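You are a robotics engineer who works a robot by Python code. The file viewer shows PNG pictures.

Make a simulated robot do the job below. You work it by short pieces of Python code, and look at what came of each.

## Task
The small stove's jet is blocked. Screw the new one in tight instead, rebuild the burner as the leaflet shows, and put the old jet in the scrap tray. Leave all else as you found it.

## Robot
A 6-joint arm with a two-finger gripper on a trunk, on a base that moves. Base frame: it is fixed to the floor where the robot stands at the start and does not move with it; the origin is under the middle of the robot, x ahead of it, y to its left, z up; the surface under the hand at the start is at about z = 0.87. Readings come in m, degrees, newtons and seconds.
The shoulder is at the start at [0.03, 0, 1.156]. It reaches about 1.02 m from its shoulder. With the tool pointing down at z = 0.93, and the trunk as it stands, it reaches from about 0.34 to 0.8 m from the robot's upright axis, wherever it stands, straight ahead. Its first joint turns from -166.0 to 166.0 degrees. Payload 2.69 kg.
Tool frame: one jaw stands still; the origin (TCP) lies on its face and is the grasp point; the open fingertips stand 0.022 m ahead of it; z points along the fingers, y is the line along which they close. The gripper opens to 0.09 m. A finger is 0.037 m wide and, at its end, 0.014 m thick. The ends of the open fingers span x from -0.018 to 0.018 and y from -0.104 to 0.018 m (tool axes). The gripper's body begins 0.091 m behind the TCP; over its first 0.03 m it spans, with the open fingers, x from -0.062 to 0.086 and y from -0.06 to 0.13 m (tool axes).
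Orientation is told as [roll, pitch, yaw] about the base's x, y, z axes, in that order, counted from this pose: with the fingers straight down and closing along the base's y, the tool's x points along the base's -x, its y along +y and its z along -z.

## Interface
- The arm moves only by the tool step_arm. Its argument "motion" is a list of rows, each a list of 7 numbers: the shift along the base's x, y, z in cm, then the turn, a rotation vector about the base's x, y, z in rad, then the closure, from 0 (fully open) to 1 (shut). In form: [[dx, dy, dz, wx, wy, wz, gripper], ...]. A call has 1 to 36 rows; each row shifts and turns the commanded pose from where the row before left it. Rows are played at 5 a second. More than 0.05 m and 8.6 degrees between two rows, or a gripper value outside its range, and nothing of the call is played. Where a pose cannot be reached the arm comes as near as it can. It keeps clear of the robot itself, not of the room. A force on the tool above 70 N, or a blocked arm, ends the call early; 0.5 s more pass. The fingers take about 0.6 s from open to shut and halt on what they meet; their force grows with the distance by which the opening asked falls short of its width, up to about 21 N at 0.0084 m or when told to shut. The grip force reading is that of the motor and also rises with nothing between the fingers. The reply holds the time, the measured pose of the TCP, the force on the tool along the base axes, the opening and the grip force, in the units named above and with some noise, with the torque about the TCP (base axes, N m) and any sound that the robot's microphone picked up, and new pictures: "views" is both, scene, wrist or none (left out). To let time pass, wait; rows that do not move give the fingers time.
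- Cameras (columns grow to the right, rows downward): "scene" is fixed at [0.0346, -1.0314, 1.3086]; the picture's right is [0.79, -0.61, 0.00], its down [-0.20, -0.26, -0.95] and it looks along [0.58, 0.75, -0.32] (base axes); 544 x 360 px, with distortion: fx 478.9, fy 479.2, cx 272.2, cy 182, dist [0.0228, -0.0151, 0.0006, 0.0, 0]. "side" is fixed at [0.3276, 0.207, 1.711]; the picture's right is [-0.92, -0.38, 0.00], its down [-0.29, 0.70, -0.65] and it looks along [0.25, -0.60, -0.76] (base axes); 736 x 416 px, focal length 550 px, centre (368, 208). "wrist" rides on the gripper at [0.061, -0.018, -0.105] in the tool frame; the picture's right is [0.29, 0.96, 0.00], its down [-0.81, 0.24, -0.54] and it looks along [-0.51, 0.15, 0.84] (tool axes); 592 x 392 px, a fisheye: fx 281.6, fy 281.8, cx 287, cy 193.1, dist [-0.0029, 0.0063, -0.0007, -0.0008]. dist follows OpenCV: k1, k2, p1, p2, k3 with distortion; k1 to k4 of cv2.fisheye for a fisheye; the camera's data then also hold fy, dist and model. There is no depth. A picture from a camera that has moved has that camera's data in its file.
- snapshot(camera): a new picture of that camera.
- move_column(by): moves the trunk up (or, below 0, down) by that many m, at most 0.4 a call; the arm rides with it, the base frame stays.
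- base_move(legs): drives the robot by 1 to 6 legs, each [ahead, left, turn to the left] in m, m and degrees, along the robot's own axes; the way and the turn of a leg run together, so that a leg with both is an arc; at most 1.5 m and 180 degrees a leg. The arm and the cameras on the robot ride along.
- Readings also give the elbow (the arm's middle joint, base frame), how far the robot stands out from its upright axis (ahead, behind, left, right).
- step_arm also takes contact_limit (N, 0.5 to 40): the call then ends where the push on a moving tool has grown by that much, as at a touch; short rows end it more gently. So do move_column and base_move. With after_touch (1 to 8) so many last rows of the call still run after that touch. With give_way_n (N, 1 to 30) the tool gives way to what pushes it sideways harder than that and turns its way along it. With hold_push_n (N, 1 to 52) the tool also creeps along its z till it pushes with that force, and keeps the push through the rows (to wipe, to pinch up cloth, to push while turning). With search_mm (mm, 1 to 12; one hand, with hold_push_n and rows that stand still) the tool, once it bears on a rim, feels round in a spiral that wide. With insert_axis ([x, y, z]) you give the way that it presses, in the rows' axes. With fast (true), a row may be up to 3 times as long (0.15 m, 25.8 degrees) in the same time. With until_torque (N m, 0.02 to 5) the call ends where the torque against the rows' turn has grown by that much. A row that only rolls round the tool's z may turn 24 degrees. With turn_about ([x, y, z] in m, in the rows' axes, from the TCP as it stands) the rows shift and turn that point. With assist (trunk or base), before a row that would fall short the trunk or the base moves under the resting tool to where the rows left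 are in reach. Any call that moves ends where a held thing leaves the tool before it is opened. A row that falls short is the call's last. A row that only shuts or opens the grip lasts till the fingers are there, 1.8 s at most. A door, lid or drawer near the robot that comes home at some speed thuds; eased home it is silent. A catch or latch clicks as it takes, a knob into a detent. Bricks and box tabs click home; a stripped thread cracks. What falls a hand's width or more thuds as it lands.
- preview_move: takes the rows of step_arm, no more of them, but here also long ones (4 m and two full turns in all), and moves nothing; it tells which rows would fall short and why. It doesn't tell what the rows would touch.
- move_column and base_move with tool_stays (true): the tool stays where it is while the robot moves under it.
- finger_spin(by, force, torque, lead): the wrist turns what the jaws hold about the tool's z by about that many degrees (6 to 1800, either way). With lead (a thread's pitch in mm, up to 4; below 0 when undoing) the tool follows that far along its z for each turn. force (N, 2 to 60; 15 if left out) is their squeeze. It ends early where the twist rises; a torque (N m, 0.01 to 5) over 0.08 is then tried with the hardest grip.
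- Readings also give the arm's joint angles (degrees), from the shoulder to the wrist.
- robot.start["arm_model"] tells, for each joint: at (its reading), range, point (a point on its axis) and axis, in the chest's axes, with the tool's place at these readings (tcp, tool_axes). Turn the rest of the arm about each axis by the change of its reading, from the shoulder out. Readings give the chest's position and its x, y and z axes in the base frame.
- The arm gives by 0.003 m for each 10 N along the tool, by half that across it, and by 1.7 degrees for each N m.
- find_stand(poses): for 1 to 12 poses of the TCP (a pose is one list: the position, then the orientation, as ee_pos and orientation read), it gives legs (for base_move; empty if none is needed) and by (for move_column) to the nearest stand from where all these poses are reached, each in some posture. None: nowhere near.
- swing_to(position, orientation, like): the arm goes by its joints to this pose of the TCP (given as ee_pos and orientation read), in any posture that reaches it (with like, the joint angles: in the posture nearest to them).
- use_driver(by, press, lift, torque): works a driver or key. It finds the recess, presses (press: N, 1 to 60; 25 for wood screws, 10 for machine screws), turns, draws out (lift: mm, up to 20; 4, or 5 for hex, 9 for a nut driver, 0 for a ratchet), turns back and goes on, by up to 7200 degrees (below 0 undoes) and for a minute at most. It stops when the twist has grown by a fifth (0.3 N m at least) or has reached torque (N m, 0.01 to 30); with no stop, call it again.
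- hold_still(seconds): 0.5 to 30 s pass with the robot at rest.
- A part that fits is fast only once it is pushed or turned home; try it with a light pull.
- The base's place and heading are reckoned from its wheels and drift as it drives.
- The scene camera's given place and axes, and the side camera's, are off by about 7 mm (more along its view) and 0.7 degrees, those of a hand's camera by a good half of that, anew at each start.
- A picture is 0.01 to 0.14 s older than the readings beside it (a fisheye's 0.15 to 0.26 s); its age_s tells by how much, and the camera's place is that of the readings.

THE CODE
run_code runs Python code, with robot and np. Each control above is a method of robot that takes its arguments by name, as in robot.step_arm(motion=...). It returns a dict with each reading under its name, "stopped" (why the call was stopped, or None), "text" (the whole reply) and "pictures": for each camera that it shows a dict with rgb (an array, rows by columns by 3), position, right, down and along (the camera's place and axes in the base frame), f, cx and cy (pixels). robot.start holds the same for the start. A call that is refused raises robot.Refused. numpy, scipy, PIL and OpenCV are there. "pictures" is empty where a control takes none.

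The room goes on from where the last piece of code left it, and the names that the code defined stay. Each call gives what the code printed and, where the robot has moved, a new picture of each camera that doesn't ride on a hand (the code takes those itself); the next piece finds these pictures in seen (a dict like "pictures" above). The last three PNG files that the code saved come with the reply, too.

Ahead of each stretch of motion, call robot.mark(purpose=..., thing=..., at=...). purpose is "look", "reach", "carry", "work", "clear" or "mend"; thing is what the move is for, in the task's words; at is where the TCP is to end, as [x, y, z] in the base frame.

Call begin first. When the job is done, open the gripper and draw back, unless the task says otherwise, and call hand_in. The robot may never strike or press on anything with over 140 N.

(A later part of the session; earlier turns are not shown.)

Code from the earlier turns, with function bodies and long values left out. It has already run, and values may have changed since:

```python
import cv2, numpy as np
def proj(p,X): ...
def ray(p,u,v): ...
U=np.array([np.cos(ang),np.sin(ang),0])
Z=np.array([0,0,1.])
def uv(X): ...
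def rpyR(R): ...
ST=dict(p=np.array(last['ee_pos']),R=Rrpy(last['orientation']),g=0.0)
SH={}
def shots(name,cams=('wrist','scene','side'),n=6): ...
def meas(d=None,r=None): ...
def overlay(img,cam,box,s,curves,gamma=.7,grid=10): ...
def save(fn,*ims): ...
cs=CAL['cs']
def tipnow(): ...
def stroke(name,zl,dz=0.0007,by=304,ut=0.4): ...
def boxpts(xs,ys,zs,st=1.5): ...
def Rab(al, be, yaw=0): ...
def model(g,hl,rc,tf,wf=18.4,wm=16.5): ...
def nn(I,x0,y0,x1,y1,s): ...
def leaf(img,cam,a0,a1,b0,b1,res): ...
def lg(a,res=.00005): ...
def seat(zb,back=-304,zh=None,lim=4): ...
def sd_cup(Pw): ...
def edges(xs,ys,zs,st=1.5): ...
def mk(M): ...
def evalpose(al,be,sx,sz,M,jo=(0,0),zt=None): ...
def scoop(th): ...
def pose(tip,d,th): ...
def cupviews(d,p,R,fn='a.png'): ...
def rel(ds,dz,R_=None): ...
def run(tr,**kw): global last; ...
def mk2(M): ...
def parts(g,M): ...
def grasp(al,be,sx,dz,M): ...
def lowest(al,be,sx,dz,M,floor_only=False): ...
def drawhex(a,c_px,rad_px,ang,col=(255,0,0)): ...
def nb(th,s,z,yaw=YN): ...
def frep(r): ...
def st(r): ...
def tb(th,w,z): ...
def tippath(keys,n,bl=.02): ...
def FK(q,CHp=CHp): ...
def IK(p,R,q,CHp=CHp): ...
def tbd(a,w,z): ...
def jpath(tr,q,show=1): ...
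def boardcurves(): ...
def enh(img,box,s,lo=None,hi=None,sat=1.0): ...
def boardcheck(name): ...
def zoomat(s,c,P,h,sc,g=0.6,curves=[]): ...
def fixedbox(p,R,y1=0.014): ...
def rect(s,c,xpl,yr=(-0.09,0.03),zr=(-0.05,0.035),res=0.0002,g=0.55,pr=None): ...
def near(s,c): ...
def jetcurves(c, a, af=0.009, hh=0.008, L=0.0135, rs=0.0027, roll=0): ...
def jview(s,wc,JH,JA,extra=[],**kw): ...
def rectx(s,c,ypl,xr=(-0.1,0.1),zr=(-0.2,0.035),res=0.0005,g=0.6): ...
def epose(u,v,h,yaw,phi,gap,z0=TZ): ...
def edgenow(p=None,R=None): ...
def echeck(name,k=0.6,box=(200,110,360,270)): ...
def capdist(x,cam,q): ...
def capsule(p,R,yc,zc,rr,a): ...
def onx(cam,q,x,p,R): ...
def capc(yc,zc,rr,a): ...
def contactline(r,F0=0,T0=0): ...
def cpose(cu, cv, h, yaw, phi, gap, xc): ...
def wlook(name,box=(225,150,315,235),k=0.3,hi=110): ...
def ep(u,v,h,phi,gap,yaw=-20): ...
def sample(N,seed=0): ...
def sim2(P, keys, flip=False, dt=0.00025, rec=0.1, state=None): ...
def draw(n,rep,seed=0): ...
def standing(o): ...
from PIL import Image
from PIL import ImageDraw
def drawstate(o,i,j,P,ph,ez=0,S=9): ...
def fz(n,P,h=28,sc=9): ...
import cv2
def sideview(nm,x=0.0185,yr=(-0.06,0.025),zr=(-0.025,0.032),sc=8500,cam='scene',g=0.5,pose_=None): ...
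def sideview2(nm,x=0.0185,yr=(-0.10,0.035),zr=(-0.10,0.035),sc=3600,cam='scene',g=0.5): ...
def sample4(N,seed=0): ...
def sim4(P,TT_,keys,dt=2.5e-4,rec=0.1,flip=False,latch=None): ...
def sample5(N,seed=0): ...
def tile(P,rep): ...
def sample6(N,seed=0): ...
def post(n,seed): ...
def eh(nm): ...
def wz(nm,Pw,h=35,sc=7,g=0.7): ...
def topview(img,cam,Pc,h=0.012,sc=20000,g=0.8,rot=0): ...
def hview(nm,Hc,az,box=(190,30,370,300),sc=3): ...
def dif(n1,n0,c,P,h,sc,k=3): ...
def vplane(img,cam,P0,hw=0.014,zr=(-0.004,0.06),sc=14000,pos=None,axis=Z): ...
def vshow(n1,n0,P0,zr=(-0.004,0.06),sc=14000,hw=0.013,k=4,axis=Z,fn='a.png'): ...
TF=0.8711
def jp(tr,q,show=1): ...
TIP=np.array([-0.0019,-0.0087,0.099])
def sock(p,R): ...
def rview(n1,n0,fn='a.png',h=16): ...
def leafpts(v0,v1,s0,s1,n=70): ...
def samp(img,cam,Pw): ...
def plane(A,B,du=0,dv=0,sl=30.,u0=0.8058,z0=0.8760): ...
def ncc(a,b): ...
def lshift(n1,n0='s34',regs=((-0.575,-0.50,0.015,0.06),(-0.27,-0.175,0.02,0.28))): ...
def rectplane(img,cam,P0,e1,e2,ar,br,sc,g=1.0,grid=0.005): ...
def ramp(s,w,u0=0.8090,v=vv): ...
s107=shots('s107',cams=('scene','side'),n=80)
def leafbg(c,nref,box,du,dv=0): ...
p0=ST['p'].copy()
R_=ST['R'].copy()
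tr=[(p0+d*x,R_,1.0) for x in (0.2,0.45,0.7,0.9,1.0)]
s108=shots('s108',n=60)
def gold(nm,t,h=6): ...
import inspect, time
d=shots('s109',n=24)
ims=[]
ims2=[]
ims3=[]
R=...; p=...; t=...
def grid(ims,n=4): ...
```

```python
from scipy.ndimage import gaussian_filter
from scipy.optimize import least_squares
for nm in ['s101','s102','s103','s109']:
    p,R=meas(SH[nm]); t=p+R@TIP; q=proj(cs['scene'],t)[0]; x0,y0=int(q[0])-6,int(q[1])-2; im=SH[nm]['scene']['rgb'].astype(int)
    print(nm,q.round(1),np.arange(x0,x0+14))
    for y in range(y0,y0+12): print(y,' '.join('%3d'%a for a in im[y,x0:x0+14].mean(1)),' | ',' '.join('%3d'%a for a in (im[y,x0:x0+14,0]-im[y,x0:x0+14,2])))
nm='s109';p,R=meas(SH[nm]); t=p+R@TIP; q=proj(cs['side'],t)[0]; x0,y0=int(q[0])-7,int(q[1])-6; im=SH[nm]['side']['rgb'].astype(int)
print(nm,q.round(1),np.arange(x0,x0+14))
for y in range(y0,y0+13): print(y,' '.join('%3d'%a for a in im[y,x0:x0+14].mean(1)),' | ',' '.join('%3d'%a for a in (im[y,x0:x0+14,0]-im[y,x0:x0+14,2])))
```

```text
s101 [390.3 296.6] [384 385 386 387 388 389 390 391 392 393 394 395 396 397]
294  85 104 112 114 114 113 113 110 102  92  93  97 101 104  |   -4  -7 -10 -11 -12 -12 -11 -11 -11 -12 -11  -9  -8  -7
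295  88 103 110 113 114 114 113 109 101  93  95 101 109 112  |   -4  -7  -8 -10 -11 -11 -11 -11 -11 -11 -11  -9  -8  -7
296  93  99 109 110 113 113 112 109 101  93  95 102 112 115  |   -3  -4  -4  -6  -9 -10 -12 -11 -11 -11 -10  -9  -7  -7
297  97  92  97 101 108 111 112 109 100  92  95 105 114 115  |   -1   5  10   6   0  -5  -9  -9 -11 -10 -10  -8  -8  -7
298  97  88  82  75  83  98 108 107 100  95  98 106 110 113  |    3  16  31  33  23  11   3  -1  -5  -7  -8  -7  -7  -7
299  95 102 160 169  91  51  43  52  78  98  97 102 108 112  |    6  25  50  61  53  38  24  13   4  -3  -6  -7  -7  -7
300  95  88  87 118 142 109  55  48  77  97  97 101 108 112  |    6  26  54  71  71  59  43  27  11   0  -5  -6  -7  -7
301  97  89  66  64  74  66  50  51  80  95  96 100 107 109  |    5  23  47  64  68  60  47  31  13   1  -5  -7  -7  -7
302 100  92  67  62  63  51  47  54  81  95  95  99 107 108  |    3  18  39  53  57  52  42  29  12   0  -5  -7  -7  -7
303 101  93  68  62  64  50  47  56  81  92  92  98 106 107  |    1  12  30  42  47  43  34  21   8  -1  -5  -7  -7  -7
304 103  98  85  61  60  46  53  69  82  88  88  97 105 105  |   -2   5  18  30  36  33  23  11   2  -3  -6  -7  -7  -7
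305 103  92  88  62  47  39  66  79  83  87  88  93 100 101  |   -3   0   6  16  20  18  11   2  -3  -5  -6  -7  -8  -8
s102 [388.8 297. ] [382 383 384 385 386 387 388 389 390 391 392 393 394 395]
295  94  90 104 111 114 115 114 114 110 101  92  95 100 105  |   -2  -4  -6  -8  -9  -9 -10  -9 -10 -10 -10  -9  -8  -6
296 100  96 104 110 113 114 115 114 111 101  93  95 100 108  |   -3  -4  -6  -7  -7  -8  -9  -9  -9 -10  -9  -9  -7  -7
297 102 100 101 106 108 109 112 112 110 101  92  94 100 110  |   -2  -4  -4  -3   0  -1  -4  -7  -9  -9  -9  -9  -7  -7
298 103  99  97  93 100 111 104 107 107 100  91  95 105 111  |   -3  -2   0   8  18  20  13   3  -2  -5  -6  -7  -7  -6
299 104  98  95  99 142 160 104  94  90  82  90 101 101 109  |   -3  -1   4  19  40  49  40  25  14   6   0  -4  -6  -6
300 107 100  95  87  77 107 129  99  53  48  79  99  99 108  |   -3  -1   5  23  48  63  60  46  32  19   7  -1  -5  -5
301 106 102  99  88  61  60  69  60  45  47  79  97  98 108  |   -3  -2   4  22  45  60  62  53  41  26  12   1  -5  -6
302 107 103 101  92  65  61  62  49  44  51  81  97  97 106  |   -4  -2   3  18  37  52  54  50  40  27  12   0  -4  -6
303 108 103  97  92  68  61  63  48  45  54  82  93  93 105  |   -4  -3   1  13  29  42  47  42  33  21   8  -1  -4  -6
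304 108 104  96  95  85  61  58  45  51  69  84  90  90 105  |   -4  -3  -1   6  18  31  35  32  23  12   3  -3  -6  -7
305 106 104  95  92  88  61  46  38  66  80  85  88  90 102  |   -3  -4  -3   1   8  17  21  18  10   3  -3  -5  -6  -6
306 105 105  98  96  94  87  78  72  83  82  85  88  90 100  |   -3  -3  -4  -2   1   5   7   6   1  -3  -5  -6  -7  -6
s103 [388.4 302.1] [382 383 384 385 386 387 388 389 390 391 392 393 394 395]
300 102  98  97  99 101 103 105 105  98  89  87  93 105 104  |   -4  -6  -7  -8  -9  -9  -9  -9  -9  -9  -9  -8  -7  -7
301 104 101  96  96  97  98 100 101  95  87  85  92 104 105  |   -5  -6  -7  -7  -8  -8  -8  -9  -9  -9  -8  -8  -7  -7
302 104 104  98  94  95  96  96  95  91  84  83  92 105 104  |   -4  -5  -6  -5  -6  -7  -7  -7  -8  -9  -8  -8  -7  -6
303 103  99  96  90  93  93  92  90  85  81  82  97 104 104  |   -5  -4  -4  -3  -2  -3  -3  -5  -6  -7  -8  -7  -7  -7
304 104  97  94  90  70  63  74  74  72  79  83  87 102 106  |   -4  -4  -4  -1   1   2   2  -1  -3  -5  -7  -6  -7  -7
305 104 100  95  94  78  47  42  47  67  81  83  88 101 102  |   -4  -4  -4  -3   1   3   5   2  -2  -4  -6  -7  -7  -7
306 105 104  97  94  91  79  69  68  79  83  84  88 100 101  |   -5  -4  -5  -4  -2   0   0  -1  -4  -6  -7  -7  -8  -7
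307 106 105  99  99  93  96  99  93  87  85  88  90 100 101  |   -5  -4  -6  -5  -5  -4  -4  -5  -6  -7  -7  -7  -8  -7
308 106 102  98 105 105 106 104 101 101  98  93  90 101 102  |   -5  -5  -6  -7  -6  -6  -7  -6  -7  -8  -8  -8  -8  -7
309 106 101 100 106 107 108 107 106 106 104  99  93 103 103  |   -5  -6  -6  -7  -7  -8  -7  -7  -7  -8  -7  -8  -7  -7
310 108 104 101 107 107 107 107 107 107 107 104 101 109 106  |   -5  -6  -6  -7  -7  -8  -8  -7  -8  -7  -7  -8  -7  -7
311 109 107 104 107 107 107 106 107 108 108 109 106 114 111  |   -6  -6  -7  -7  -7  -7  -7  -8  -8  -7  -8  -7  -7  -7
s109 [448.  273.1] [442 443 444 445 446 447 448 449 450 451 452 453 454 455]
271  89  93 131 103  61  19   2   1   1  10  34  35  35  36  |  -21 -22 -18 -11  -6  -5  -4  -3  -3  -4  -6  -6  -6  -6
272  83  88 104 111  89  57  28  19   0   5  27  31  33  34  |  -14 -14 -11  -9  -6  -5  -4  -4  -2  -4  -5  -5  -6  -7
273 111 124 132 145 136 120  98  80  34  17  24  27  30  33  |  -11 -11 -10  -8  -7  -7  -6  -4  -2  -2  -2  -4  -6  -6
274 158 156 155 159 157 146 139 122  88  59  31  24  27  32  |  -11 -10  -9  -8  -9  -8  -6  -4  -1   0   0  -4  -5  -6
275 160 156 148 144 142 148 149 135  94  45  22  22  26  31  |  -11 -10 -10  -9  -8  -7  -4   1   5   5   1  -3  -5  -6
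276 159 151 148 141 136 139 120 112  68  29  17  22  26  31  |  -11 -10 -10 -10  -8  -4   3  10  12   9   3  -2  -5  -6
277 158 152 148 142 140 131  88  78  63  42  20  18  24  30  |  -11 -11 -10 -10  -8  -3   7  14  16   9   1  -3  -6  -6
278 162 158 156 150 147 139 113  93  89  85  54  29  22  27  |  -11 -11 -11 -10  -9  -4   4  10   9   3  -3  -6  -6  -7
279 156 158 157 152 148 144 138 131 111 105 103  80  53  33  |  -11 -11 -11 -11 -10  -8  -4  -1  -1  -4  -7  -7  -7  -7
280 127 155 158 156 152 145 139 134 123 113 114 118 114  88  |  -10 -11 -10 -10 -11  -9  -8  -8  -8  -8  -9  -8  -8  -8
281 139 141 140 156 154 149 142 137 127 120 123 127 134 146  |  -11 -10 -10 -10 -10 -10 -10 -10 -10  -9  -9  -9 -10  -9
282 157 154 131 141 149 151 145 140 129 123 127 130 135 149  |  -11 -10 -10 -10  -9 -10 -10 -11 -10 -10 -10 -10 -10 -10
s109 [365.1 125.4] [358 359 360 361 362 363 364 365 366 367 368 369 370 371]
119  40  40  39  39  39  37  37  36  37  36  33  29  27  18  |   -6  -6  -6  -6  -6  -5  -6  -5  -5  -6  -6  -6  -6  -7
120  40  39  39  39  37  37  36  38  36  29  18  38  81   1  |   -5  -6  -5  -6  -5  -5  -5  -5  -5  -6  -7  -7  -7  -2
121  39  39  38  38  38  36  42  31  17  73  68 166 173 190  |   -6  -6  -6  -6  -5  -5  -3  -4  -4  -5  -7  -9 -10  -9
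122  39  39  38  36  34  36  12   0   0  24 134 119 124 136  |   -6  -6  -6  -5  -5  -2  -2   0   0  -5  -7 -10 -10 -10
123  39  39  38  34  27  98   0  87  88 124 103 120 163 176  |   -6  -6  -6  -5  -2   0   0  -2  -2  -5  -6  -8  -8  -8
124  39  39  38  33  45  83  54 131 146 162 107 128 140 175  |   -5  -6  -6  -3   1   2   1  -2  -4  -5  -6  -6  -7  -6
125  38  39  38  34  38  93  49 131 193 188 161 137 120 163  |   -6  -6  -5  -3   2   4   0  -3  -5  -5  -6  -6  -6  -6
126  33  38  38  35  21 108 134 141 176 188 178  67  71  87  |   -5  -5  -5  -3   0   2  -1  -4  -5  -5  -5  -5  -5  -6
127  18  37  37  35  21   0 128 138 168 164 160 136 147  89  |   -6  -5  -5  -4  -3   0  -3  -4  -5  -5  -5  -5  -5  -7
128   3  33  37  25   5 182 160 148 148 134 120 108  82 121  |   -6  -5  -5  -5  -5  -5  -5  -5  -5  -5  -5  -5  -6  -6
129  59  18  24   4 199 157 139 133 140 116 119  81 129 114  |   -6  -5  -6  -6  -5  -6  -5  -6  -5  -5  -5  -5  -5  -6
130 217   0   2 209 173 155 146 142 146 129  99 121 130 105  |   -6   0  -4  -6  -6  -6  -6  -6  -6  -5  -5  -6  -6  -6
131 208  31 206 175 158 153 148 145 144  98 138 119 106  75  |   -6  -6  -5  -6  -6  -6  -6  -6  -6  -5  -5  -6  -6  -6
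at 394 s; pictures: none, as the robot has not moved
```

```python
def rays(cam,x0,y0,w,h,ss=5):
    xs=x0-0.5+(np.arange(w*ss)+.5)/ss; ys=y0-0.5+(np.arange(h*ss)+.5)/ss
    X,Y=np.meshgrid(xs,ys)
    # local linearisation about the centre
    d0=ray(cam,xs.mean(),ys.mean()); dx=ray(cam,xs.mean()+1,ys.mean())-d0; dy=ray(cam,xs.mean(),ys.mean()+1)-d0
    D=d0+(X-xs.mean())[...,None]*dx+(Y-ys.mean())[...,None]*dy
    return D/np.linalg.norm(D,axis=-1,keepdims=True)
def hitconv(o,D,N,c):
    # convex: N x <= c ; returns entry t or inf
    den=D@N.T; num=c-N@o
    with np.errstate(divide='ignore',invalid='ignore'): t=num/den
    tin=np.where(den<0,t,-np.inf).max(-1); tout=np.where(den>0,t,np.inf).min(-1)
    return np.where(tin<tout,tin,np.inf)
def prism(P,ax,e1,n,r,z0,z1,ph=0):
    e2=np.cross(ax,e1); a=ph+np.arange(n)*2*np.pi/n
    N=np.cos(a)[:,None]*e1+np.sin(a)[:,None]*e2; c=N@P+r
    return np.vstack([N,ax,-ax]),np.r_[c,ax@P+z1,-(ax@P+z0)]
def rend(cam,D,mouth,R,jt,jax,ss=5,rs=.0078):
    o=cam['position']; e1=R[:,0]-jax*(R[:,0]@jax); e1/=np.linalg.norm(e1)
    ts=hitconv(o,D,*prism(mouth,R[:,2],R[:,0],20,rs,-.016,0))
    th=hitconv(o,D,*prism(jt,jax,e1,6,.0045,-.0133,-.005)); tk=hitconv(o,D,*prism(jt,jax,e1,14,.00275,-.005,0))
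    H=(th<ts)&(th<=tk); K=(tk<ts)&(tk<th)
    f=lambda M:M.reshape(M.shape[0]//ss,ss,M.shape[1]//ss,ss).mean((1,3))
    return f(H),f(K),f(np.isfinite(ts))
def patch(nm,c,h=9):
    p,R=meas(SH[nm]); t=p+R@TIP; q=proj(cs[c],t)[0]; x0,y0=int(q[0])-h,int(q[1])-h+2
    im=SH[nm][c]['rgb'].astype(float)[y0:y0+2*h,x0:x0+2*h]; return t,R,x0,y0,im
# calibrate on s102: jet standing
for nm in ['s101','s102','s103']:
    t,R,x0,y0,im=patch(nm,'scene',11); D=rays(cs['scene'],x0,y0,22,22,7); y=im[...,0]-im[...,2]
    rt=cs['scene']['right']; 
    def mod(x):
        m=t+rt*x[0]/1000+Z*x[1]/1000; jt=np.array([t[0],t[1],0])+rt*x[2]/1000+Z*(TF+x[3]/1000)
        H,K,S=rend(cs['scene'],D,m,R,jt,Z*-1.,7)
        return gaussian_filter(H*x[4]+K*x[5]-3*S,x[6])+x[7]
    msk=np.zeros((22,22),bool); msk[7:,3:-3]=1
    if nm=='s103':
        fx=lambda z:np.r_[xx[0],xx[1],z[0],z[1],xx[4],xx[5],xx[6],xx[7]]
        r=least_squares(lambda z:(mod(fx(z))-y)[msk],[-1,xx[3]],diff_step=None,x_scale=1,method='trf',jac=lambda z:np.stack([((mod(fx(z+e*.25))-mod(fx(z-e*.25)))[msk])/.5 for e in np.eye(2)],1)); print(nm,r.x.round(2),np.sqrt(np.mean(r.fun**2)))
    else:
        r=least_squares(lambda z:(mod(z)-y)[msk],[0,0,-2,0,70,50,1.1,-6],jac=lambda z:np.stack([((mod(z+e*s)-mod(z-e*s))[msk])/(2*s) for e,s in zip(np.eye(8),[.25,.25,.25,.25,1,1,.05,1])],1)); xx=r.x; print(nm,r.x.round(2),np.sqrt(np.mean(r.fun**2)),t[2]-TF)
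```

```text
s101 [ 0.24  0.44 -2.88  0.19 77.37 50.64  1.19 -6.4 ] 2.4842766867110355 0.01411830829828331
s102 [ 2.11  0.61 -0.6   0.98 68.49 47.71  1.15 -4.95] 2.3929099922409156 0.01437466478087579
s103 [-0.51  2.47] 1.7320386496972788
at 394 s; pictures: none, as the robot has not moved
```

```python
def scanfit(nm,wh=68,wk=48,off=(0.0,0.5)):
    t,R,x0,y0,im=patch(nm,'scene',8); D=rays(cs['scene'],x0,y0,16,16,5); y=im[...,0]-im[...,2]; L=im.mean(-1)
    bg=gaussian_filter(np.clip(-5.5-5*(L-30)/120,-11,-5),1.15)
    msk=np.zeros((16,16),bool); msk[6:15,5:15]=1
    a=R[:,2]; b=np.cross(np.cross(a,-Z),a); b/=np.linalg.norm(b)
    m=t+cs['scene']['right']*off[0]/1000+Z*off[1]/1000
    res=[]
    for ph in (0,10,20,30,45,60,80):
        jax=a*np.cos(np.radians(ph))+b*np.sin(np.radians(ph)); best=None
        for p_ in np.arange(2,13,.5):
            for de in np.arange(-1,9,.5):
                H,K,S=rend(cs['scene'],D,m,R,m+(a*p_+b*de)/1000,jax)
                G=gaussian_filter(H*wh+K*wk,1.17); g=G[msk]; 
                if g.max()<1: continue
                k=np.clip(g@(y-bg)[msk]/(g@g),0.7,1.4); e=np.sqrt(np.mean((k*g-(y-bg)[msk])**2))
                if best is None or e<best[0]: best=(e,p_,de,k,H+K)
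        top=(a*best[1]+b*best[2])-jax*13.3
        print(nm,'droop',ph,'rms %.2f p %.1f delta %.1f k %.2f'%best[:4],'top centre: axial %.1f down %.1f'%(top@a,top@b)); res.append(best)
    return res,L,x0,y0
res,L,x0,y0=scanfit('s109'); res2,L2,_,_=scanfit('s107')
save('a.png',*[cv2.resize(np.dstack([(255*r_[4]).astype(np.uint8)]*3),None,fx=12,fy=12,interpolation=cv2.INTER_NEAREST) for r_ in res])
save('b.png',cv2.resize(SH['s109']['scene']['rgb'][y0:y0+16,x0:x0+16],None,fx=24,fy=24,interpolation=cv2.INTER_NEAREST),cv2.resize(np.dstack([(255*res[2][4]).astype(np.uint8)]*3),None,fx=24,fy=24,interpolation=cv2.INTER_NEAREST))
```

```text
s109 droop 0 rms 2.69 p 9.0 delta 3.0 k 1.22 top centre: axial -4.3 down 3.0
s109 droop 10 rms 2.45 p 9.0 delta 4.0 k 1.30 top centre: axial -4.1 down 1.7
s109 droop 20 rms 2.60 p 9.0 delta 4.5 k 1.33 top centre: axial -3.5 down -0.0
s109 droop 30 rms 2.52 p 8.5 delta 5.0 k 1.40 top centre: axial -3.0 down -1.6
s109 droop 45 rms 2.42 p 8.0 delta 5.5 k 1.40 top centre: axial -1.4 down -3.9
s109 droop 60 rms 3.18 p 7.0 delta 7.0 k 1.08 top centre: axial 0.3 down -4.5
s109 droop 80 rms 4.54 p 5.0 delta 8.5 k 0.75 top centre: axial 2.7 down -4.6
s107 droop 0 rms 2.67 p 9.5 delta 3.0 k 1.11 top centre: axial -3.8 down 3.0
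s107 droop 10 rms 2.44 p 9.0 delta 4.0 k 1.34 top centre: axial -4.1 down 1.7
s107 droop 20 rms 2.45 p 9.0 delta 5.0 k 1.19 top centre: axial -3.5 down 0.5
s107 droop 30 rms 2.33 p 8.5 delta 5.5 k 1.34 top centre: axial -3.0 down -1.1
s107 droop 45 rms 2.18 p 8.0 delta 6.0 k 1.40 top centre: axial -1.4 down -3.4
s107 droop 60 rms 3.27 p 6.5 delta 7.0 k 1.40 top centre: axial -0.2 down -4.5
s107 droop 80 rms 4.95 p 5.5 delta 8.5 k 0.70 top centre: axial 3.2 down -4.6
at 394 s; pictures: a.png, b.png
```

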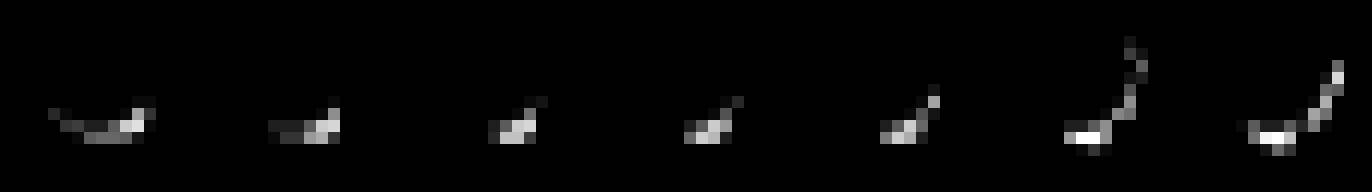

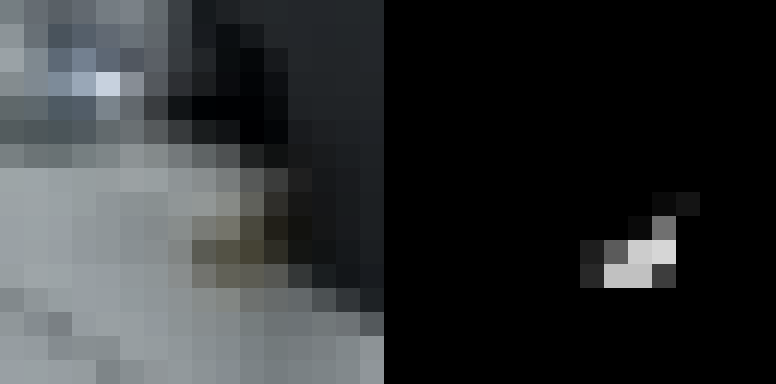

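```python
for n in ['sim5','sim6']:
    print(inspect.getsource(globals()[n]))
import shutil, os, sys
print(shutil.which('gcc'),shutil.which('cc'),os.cpu_count(),sys.version)
try:
    import numba; print('numba')
except Exception as e: print(e)
```

```text
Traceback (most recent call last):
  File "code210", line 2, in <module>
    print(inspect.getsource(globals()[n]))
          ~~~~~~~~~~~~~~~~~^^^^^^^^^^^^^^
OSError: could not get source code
at 394 s; pictures: none, as the robot has not moved
```

```python
import shutil, os, sys
print(os.cpu_count(),sys.version)
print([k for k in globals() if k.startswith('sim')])
# vectorised planar rigid-body model (mm, s, mass 1). batch over parameter sets
def jetpoly(ch,hw=5.2):
    # jet frame: a along axis (top=0, tip=13.3), b lateral ; returns convex parts, ccw not needed
    head=np.array([[0,-(hw-ch)],[0,hw-ch],[ch+1e-3,hw+1e-6],[8.3,hw],[8.3,-hw],[ch+1e-3,-hw-1e-6]],float)
    shank=np.array([[7,-2.75],[7,2.75],[13.3,2.75],[13.3,-2.75]],float)
    return head,shank
def edges(P):
    # P (B,n,2) convex; outward normals and offsets
    E=np.roll(P,-1,1)-P; N=np.stack([E[...,1],-E[...,0]],-1); N/=np.linalg.norm(N,axis=-1,keepdims=True)
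    s=np.sign(((P-P.mean(1,keepdims=True))*N).sum(-1,keepdims=True)); N=N*s
    return N,(N*P).sum(-1)
def pen(Q,N,c):
    d=np.einsum('bkj,bnj->bkn',Q,N)-c[:,None,:]; i=d.argmax(-1); dm=np.take_along_axis(d,i[...,None],-1)[...,0]
    n=np.take_along_axis(N,i[...,None],1); return -dm,n
def sim7(par,path,T,x0,dt=2.5e-4,rec=20):
    """par: list of dict(W,ch,mus,muc,mut,dep,u0). path(t)->(u,z,tiltdeg) of the mouth (B,3). x0: (B,3) com u,z, tilt rad. card slides at 0.8N(=16g)"""
    B=len(par); g=9810.; G=lambda k:np.array([p[k] for p in par],float)
    H=np.array([jetpoly(p['ch'],p.get('hw',5.2))[0] for p in par])-[5.28,0]; K=np.array([jetpoly(p['ch'])[1] for p in par])-[5.28,0]
    W=G('W')/2; dep=G('dep'); o=np.ones(B)
    box=lambda a0,a1,b0,b1:np.stack([np.stack([a0,b0],-1),np.stack([a0,b1],-1),np.stack([a1,b1],-1),np.stack([a1,b0],-1)],1)
    walls=[box(-20*o,0*o,W,7.8*o),box(-20*o,0*o,-7.8*o,-W),box(-20*o,-dep,-7*o,7*o)]
    card0=np.array([[0,4.6],[150,264.4],[170,264.4],[20,4.6]],float); u0=G('u0').copy()
    x=np.array(x0,float); v=np.zeros((B,3)); I=17.; k=3e6; cd=900.
    def tf(P,p,th):
        a=np.stack([np.sin(th),-np.cos(th)],-1); b=np.stack([np.cos(th),np.sin(th)],-1)
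        return p[:,None,:]+P[...,:1]*a[:,None,:]+P[...,1:]*b[:,None,:]
    S={}; out=[]; n=int(T/dt); sp=path(0.); cr=lambda a,b:a[...,0]*b[...,1]-a[...,1]*b[...,0]
    mus,muc,mut=G('mus'),G('muc'),G('mut'); Fc=np.zeros(B)
    for it in range(n):
        s1=path((it+1)*dt); sv=(s1-sp)/dt; sp=s1; th=np.radians(sp[:,2]); om=np.radians(sv[:,2])
        Hw=tf(H,x[:,:2],x[:,2]); Kw=tf(K,x[:,:2],x[:,2]); JP=np.concatenate([Hw,Kw[:,2:]],1); eH,eK=edges(Hw),edges(Kw)
        Ww=[tf(w,sp[:,:2],th) for w in walls]; Cw=card0[None]+np.stack([u0,0*u0],-1)[:,None,:]
        Q=[];D=[];Nn=[];M=[];kind=[]
        def add(q,d,nn,mu,kd): Q.append(q);D.append(d);Nn.append(nn);M.append(np.repeat(mu[:,None],q.shape[1],1));kind.extend([kd]*q.shape[1])
        for w in Ww: add(JP,*pen(JP,*edges(w)),mus,0)
        lips=np.concatenate([Ww[0][:,2:],Ww[1][:,2:]],1)
        for e in (eH,eK):
            d,nn=pen(lips,*e); add(lips,d,-nn,mus,0); d,nn=pen(Cw[:,:1],*e); add(Cw[:,:1],d,-nn,muc,1)
        eC=edges(Cw); add(JP,*pen(JP,*eC),muc,1); add(JP,-JP[...,1],np.broadcast_to([0.,1.],JP.shape),mut,2)
        Q=np.concatenate(Q,1);D=np.concatenate(D,1);Nn=np.concatenate(Nn,1);M=np.concatenate(M,1);kind=np.array(kind)
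        r=Q-x[:,None,:2]; vq=v[:,None,:2]+v[:,None,2:]*np.stack([-r[...,1],r[...,0]],-1)
        rs=Q-sp[:,None,:2]; vq=vq-(kind==0)[None,:,None]*(sv[:,None,:2]+om[:,None,None]*np.stack([-rs[...,1],rs[...,0]],-1))
        Tn=np.stack([-Nn[...,1],Nn[...,0]],-1); on=D>0
        fn=np.where(on,np.maximum(0,k*D-cd*.3*(vq*Nn).sum(-1)),0); vt=(vq*Tn).sum(-1)
        s=S.get('s',0)+vt*dt; s=np.clip(s,-M*fn/(k*.5),M*fn/(k*.5)); S['s']=s
        ft=np.clip(-k*.5*s-cd*.1*vt,-M*fn,M*fn); F=fn[...,None]*Nn+ft[...,None]*Tn
        v[:,:2]+=dt*(F.sum(1)+[0,-g]); v[:,2]+=dt*cr(r,F).sum(1)/I; v*=1-dt*8; x+=v*dt
        Fc=-(F[...,0]*(kind==1)).sum(1); u0+=np.clip((Fc-16*g)/k*.3,0,.02)
        u0+=np.clip(pen(lips,*eC)[0].max(1),0,.02)
        if it%(n//rec)==0 or it==n-1: out.append((it*dt,x.copy(),sp.copy(),u0.copy(),Hw.copy(),Kw.copy(),[w.copy() for w in Ww]))
    return out
def rel(o):
    t,x,sp,u0=o[:4]; th=np.radians(sp[:,2]); a=np.stack([np.sin(th),-np.cos(th)],-1); b=np.stack([np.cos(th),np.sin(th)],-1)
    tip=x[:,:2]+8.02*np.stack([np.sin(x[:,2]),-np.cos(x[:,2])],-1)-sp[:,:2]
    return (tip*a).sum(-1),-(tip*b).sum(-1),np.degrees(th-x[:,2])
def draw(out,ids,fr,sc=5):
    rows=[]
    for i in ids:
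        row=[]
        for f in fr:
            t,x,sp,u0,Hw,Kw,Ww=out[f]; I_=Image.new('RGB',(30*sc,30*sc),'white'); D=ImageDraw.Draw(I_); c=sp[i,:2]+[2,-2]
            P=lambda A:[((a[0]-c[0]+15)*sc,(15-a[1]+c[1])*sc) for a in A]
            D.polygon(P(np.array([[0,4.6],[150,264.4],[170,264.4],[20,4.6]])+[u0[i],0]),fill='lightblue'); D.polygon(P([[-500,0],[500,0],[500,-50],[-500,-50]]),fill='green')
            for w in Ww: D.polygon(P(w[i]),fill='gray')
            D.polygon(P(Hw[i]),fill='goldenrod'); D.polygon(P(Kw[i]),fill='goldenrod'); D.text((2,2),'%d t%.2f %.0f'%(i,t,sp[i,2]),fill='black'); row.append(np.pad(np.array(I_),((0,2),(0,2),(0,0))))
        rows.append(np.hstack(row))
    return np.vstack(rows)
# replay: from table (35 deg) up the ramp at growing w, then the last push
par=[dict(W=W,ch=ch,mus=mus,muc=muc,mut=muc,dep=9.3,u0=u0) for W in (11.1,11.6,12.2) for ch in (0.02,1.0) for mus in (0.2,0.5) for muc in (0.2,0.5,0.9) for u0 in (0.,1.,2.)]
B=len(par)
def mk(keys,B):
    K=np.array(keys,float)
    return lambda t:np.tile([np.interp(t,K[:,0],K[:,j]) for j in (1,2,3)],(B,1))
# mouth rel. to card edge at u0=0 (w=8, s=28), jet first straight with protrusion 6
m0=np.array([28*.5-8*.866,4.6+28*.866+4]); th0=np.radians(54.6); a0=np.array([np.sin(th0),-np.cos(th0)])
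keys=[(0,m0[0]-3,m0[1]-5.2,54.6),(.2,m0[0]-3,m0[1]-5.2,54.6),(.5,*m0,54.6),(.6,*m0,54.6),(.9,m0[0]+2,m0[1]-4.3,54.6),(1.0,m0[0]+2,m0[1]-4.3,54.6)]
x0=np.tile([*(m0-[3,5.2]+a0*(6-8.02)),th0],(B,1))
t0=time.time(); out=sim7(par,mk(keys,B),1.0,x0); print(time.time()-t0)
A=rel(out[12]);Bq=rel(out[-1])
for i,p in enumerate(par): print(i,list(p.values()),'before %.1f %.1f %.0f'%(A[0][i],A[1][i],A[2][i]),'after %.1f %.1f %.0f'%(Bq[0][i],Bq[1][i],Bq[2][i]),'card %.1f'%(out[-1][3][i]-p['u0']))
```

```text
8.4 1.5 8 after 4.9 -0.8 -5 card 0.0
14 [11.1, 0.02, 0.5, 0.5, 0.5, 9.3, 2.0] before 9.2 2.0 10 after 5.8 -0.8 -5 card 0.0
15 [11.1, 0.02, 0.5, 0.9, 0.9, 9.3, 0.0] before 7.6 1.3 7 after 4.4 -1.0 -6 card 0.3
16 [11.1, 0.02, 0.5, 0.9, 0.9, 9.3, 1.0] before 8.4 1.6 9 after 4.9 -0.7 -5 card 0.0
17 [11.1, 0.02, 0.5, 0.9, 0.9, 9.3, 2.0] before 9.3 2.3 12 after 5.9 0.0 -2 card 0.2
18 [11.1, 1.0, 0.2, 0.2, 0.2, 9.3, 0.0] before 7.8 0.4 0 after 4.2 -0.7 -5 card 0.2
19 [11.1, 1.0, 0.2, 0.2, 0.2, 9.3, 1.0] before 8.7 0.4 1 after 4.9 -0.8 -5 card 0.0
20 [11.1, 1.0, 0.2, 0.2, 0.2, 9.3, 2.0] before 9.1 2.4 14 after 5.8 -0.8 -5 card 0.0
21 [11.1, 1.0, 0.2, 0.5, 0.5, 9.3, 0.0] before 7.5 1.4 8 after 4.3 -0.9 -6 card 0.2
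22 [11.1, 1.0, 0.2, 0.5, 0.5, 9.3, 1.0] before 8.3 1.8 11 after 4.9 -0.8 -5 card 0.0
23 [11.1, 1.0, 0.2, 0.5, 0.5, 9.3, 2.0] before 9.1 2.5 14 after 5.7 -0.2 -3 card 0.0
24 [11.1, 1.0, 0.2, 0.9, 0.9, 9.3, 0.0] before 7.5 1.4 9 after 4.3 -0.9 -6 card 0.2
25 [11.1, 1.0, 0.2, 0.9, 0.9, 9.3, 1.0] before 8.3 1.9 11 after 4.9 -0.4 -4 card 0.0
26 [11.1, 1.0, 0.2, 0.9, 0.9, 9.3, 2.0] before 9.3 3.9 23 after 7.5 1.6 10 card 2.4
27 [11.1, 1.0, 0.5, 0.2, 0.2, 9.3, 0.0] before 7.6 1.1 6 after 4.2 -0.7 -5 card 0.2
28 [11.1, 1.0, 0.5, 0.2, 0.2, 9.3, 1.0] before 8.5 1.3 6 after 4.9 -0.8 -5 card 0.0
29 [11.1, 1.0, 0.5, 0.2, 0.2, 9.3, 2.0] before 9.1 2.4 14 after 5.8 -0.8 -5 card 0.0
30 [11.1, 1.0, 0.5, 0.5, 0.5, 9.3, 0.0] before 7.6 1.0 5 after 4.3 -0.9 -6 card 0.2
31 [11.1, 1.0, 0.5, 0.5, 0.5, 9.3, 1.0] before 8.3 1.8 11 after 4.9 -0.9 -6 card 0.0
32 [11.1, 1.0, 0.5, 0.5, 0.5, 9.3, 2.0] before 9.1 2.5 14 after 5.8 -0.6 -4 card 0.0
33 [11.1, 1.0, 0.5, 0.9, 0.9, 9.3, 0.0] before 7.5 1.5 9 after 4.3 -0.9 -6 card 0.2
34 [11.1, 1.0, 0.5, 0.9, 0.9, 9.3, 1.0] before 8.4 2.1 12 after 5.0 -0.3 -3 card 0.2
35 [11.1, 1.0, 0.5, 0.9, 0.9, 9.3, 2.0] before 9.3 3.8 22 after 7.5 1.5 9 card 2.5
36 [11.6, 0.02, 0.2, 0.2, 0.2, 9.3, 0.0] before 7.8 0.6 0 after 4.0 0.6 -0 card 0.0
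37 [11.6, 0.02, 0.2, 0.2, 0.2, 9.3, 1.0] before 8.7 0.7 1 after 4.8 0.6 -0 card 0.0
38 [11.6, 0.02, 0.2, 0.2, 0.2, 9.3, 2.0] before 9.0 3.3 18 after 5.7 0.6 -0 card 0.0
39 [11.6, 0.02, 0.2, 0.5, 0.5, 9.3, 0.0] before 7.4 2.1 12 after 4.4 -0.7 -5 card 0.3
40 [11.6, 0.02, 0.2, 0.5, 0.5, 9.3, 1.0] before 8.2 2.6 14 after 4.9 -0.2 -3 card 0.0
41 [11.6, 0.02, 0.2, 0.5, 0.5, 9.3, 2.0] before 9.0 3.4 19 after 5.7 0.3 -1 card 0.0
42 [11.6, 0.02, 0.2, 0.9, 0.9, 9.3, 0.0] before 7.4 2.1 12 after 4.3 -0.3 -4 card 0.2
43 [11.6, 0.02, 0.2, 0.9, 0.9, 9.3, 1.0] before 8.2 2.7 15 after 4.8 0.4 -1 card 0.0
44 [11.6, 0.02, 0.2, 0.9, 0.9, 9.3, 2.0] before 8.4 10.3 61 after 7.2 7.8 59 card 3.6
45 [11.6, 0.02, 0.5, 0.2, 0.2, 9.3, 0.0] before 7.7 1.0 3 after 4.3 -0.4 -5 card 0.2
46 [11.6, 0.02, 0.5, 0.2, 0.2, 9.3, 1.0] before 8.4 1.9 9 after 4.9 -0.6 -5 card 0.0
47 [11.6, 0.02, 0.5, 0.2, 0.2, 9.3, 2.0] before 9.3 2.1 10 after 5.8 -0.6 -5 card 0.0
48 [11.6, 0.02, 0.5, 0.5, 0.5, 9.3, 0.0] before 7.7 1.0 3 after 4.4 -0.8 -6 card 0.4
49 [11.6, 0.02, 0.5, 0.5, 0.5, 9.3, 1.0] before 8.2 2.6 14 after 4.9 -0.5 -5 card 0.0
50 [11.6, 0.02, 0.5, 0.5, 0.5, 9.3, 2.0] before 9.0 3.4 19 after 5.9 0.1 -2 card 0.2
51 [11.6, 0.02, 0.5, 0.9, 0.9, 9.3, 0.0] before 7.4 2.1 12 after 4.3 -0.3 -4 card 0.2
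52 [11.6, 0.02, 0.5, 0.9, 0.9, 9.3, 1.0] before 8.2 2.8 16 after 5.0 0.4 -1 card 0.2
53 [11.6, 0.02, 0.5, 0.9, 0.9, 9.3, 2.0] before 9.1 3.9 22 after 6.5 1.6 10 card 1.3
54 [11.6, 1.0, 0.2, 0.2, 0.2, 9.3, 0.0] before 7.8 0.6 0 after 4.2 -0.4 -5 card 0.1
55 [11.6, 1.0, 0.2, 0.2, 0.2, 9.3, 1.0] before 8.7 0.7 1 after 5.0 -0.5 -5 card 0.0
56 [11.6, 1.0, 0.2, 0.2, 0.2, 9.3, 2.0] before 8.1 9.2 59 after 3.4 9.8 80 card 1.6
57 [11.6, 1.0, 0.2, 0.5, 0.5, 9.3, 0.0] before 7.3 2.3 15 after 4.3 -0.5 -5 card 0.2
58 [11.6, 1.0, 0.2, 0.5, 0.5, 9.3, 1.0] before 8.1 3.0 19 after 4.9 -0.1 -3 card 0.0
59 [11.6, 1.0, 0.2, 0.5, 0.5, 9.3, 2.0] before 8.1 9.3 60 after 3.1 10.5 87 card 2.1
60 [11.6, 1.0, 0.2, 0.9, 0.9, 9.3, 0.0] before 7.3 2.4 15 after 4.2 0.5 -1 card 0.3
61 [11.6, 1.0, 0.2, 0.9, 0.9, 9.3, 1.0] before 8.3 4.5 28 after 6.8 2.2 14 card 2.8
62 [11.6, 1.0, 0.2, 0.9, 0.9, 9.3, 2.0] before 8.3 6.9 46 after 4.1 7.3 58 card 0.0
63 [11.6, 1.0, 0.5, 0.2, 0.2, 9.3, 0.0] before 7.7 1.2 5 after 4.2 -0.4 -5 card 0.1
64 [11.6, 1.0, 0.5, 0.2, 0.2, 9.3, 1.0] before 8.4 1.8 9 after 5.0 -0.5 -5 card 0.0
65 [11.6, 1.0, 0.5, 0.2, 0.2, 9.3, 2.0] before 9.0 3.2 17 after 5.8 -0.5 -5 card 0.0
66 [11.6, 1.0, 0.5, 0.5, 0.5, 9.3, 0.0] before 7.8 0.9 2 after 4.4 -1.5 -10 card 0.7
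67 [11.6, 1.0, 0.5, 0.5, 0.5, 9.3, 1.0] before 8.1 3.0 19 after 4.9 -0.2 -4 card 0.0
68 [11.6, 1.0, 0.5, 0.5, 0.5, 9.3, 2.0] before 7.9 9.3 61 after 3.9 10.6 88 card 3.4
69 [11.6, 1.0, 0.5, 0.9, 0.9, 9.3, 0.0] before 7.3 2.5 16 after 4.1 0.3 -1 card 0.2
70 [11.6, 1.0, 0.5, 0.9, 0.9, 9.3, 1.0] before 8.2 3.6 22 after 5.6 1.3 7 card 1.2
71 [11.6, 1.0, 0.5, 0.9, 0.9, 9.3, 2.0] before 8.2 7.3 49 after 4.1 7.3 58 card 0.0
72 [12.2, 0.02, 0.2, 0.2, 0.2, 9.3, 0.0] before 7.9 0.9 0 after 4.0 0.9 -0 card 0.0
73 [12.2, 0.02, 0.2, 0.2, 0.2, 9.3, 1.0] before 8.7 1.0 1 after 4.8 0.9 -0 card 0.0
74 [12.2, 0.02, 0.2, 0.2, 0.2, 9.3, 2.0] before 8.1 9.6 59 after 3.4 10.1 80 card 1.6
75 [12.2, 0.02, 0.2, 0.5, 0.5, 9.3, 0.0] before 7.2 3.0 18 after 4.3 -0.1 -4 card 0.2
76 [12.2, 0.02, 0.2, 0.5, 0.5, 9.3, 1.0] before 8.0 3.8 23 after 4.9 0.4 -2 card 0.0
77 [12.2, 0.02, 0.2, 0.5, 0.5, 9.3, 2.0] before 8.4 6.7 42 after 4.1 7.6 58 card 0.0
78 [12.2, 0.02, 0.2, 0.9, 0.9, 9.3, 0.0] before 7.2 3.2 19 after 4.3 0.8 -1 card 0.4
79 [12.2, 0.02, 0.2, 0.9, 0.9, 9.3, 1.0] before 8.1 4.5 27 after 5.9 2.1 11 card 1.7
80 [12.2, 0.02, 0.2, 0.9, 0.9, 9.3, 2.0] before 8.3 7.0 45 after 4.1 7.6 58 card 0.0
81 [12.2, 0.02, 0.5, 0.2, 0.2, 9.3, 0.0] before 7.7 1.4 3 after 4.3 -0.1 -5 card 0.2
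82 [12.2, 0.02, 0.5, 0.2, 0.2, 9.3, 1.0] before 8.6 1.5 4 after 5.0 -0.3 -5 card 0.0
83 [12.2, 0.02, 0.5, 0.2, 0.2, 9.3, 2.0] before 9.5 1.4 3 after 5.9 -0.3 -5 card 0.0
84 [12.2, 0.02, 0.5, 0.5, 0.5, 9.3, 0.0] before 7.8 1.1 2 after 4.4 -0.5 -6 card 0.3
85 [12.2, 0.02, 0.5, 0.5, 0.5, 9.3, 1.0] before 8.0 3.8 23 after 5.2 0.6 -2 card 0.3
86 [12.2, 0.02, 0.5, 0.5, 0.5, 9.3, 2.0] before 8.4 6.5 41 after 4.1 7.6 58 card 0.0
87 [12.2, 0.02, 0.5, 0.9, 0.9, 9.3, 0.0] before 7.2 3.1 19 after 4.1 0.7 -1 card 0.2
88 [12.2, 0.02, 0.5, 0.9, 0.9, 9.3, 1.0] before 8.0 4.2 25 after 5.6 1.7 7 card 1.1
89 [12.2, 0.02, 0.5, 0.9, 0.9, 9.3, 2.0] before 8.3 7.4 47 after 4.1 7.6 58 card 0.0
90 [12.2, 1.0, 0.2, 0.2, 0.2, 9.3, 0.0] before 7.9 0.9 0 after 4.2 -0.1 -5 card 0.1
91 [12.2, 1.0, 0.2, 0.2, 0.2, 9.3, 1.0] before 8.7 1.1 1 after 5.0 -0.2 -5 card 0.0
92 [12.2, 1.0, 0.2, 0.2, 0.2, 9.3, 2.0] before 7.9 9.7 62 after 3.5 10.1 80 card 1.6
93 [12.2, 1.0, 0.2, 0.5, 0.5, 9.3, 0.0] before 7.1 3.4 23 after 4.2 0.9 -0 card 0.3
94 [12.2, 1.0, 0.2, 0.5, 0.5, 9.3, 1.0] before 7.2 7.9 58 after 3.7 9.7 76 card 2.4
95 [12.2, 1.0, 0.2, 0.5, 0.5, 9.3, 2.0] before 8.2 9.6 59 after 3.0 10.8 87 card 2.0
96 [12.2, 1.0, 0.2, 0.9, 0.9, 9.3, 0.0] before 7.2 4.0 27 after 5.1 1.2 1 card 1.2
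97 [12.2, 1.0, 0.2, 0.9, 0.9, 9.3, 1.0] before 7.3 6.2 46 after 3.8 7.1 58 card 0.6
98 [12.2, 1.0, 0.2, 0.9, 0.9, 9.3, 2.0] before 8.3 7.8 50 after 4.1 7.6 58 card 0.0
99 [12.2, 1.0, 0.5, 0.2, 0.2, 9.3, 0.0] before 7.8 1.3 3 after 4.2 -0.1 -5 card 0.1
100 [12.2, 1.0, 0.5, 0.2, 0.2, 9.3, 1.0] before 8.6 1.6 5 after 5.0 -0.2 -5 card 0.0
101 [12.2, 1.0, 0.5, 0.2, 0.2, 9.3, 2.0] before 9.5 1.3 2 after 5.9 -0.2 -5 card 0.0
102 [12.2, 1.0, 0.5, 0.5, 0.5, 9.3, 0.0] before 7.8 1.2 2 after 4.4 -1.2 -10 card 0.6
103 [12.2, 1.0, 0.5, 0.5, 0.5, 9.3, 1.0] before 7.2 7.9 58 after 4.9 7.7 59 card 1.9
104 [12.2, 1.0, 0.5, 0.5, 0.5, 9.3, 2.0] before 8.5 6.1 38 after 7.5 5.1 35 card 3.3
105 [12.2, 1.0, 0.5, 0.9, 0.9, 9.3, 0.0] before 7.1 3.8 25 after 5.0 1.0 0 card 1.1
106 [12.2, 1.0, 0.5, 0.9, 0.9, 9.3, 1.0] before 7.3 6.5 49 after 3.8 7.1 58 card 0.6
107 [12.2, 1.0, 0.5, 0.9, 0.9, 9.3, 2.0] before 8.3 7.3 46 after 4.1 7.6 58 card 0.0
at 394 s; pictures: none, as the robot has not moved
```

```python
print(os.cpu_count())
rng=np.random.default_rng(1)
def rpar(n): return [dict(W=rng.uniform(10.8,12.6),ch=rng.choice([0.02,0.5,1.0]),mus=rng.choice([0.15,0.25,0.4,0.6,0.9]),muc=(m:=rng.uniform(.3,1.0)),mut=m,dep=9.3,u0=rng.uniform(0.3,3.0)) for _ in range(n)]
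def replay(par,dz):
    B=len(par); keys=np.array([(0,m0[0]-3,m0[1]-5.2,54.6),(.15,m0[0]-3,m0[1]-5.2,54.6),(.45,*m0,54.6),(.5,*m0,54.6),(.75,m0[0]+1.8,m0[1]-4.3,54.6),(.8,m0[0]+1.8,m0[1]-4.3,54.6)])
    x0=np.tile([*(m0-[3,5.2]+a0*(6-8.02)),th0],(B,1))
    return sim7(par,mk(keys,B),0.8,x0,rec=16)
t0=time.time(); PAR=rpar(400); out=replay(PAR,0); print(time.time()-t0)
A=np.array(rel(out[10])).T; Bq=np.array(rel(out[-1])).T; cm=out[-1][3]-np.array([p['u0'] for p in PAR])
ok=(cm>2.0)&(Bq[:,0]>6.5)&(Bq[:,1]>2.5)&(Bq[:,1]<7)&(A[:,1]<7.5)
for i in np.where(ok)[0]: print(i,np.round(list(PAR[i].values()),2),A[i].round(1),Bq[i].round(1),cm[i].round(1))
ids=np.where(ok)[0][:8]
Image.fromarray(np.hstack([draw(out,[i],[10],6) for i in ids])).save('a.png');Image.fromarray(np.hstack([draw(out,[i],[-1],6) for i in ids])).save('b.png')
```

```text
2
43.14935779571533
10 [11.95  1.    0.9   0.72  0.72  9.3   1.  ] [ 9.1  6.2 36.2] [ 8.7  3.7 20.7] 5.0
14 [12.34  1.    0.9   0.91  0.91  9.3   1.57] [ 9.1  6.2 35. ] [ 8.7  3.8 19.5] 4.3
30 [11.86  0.5   0.9   0.81  0.81  9.3   1.29] [ 9.   6.3 37.3] [ 8.7  3.9 21.9] 4.8
34 [11.87  0.5   0.9   0.78  0.78  9.3   1.65] [ 8.9  7.2 43.5] [ 8.9  4.9 28.4] 4.8
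59 [12.01  0.5   0.9   0.96  0.96  9.3   0.36] [ 9.   6.2 36.5] [ 8.7  3.8 21. ] 5.6
100 [12.5   1.    0.9   0.75  0.75  9.3   1.05] [ 9.1  6.4 35.9] [ 8.7  4.  20.5] 4.9
135 [12.48  1.    0.9   0.8   0.8   9.3   2.12] [ 8.9  7.3 42.1] [ 8.8  4.9 26.9] 4.2
153 [12.35  0.02  0.9   0.95  0.95  9.3   1.89] [ 9.1  6.1 34.7] [ 8.6  3.7 19.1] 3.9
162 [12.24  1.    0.9   0.98  0.98  9.3   1.29] [ 9.   6.8 39.2] [ 8.8  4.4 23.9] 4.9
165 [11.94  1.    0.9   0.95  0.95  9.3   0.74] [ 9.1  5.9 34.5] [ 8.6  3.5 18.9] 5.1
170 [12.3   1.    0.9   0.61  0.61  9.3   2.27] [ 8.9  7.3 42.4] [ 8.8  4.9 27.2] 4.1
189 [12.28  0.02  0.25  0.86  0.86  9.3   2.03] [ 8.5  6.3 38.9] [ 7.1  5.7 41.5] 2.8
222 [12.29  1.    0.9   0.97  0.97  9.3   1.36] [ 9.   6.4 36.5] [ 8.7  4.  21. ] 4.6
233 [12.6   1.    0.9   0.77  0.77  9.3   1.12] [ 9.   6.6 36.9] [ 8.7  4.2 21.5] 4.9
247 [12.18  0.5   0.25  0.63  0.63  9.3   1.86] [ 8.3  6.  38.2] [ 7.4  5.6 40. ] 3.3
270 [12.34  0.02  0.9   0.69  0.69  9.3   2.29] [ 9.   7.2 41.7] [ 8.8  4.8 26.5] 4.0
278 [12.47  0.02  0.9   0.6   0.6   9.3   2.37] [ 9.   6.4 36.3] [ 8.7  4.  20.9] 3.6
292 [12.03  0.02  0.9   0.85  0.85  9.3   0.36] [ 9.   6.3 37.1] [ 8.7  3.9 21.7] 5.7
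294 [12.38  0.02  0.9   0.99  0.99  9.3   1.2 ] [ 9.   6.7 38.2] [ 8.8  4.3 22.9] 4.9
295 [11.64  0.5   0.9   0.79  0.79  9.3   0.46] [ 9.   6.2 37.1] [ 8.7  3.8 22.1] 5.5
298 [11.76  0.02  0.9   0.9   0.9   9.3   0.71] [ 8.9  6.3 38.1] [ 8.6  5.1 31.7] 5.5
307 [12.46  1.    0.9   0.65  0.65  9.3   1.87] [ 9.   6.7 37.9] [ 8.7  4.3 22.5] 4.2
323 [11.87  1.    0.9   0.75  0.75  9.3   1.35] [ 8.9  7.1 42.7] [ 8.9  4.7 27.6] 5.0
329 [12.43  0.5   0.9   0.75  0.75  9.3   1.71] [ 9.1  6.  33.7] [ 8.6  3.6 18. ] 4.0
at 394 s; pictures: a.png, b.png
```

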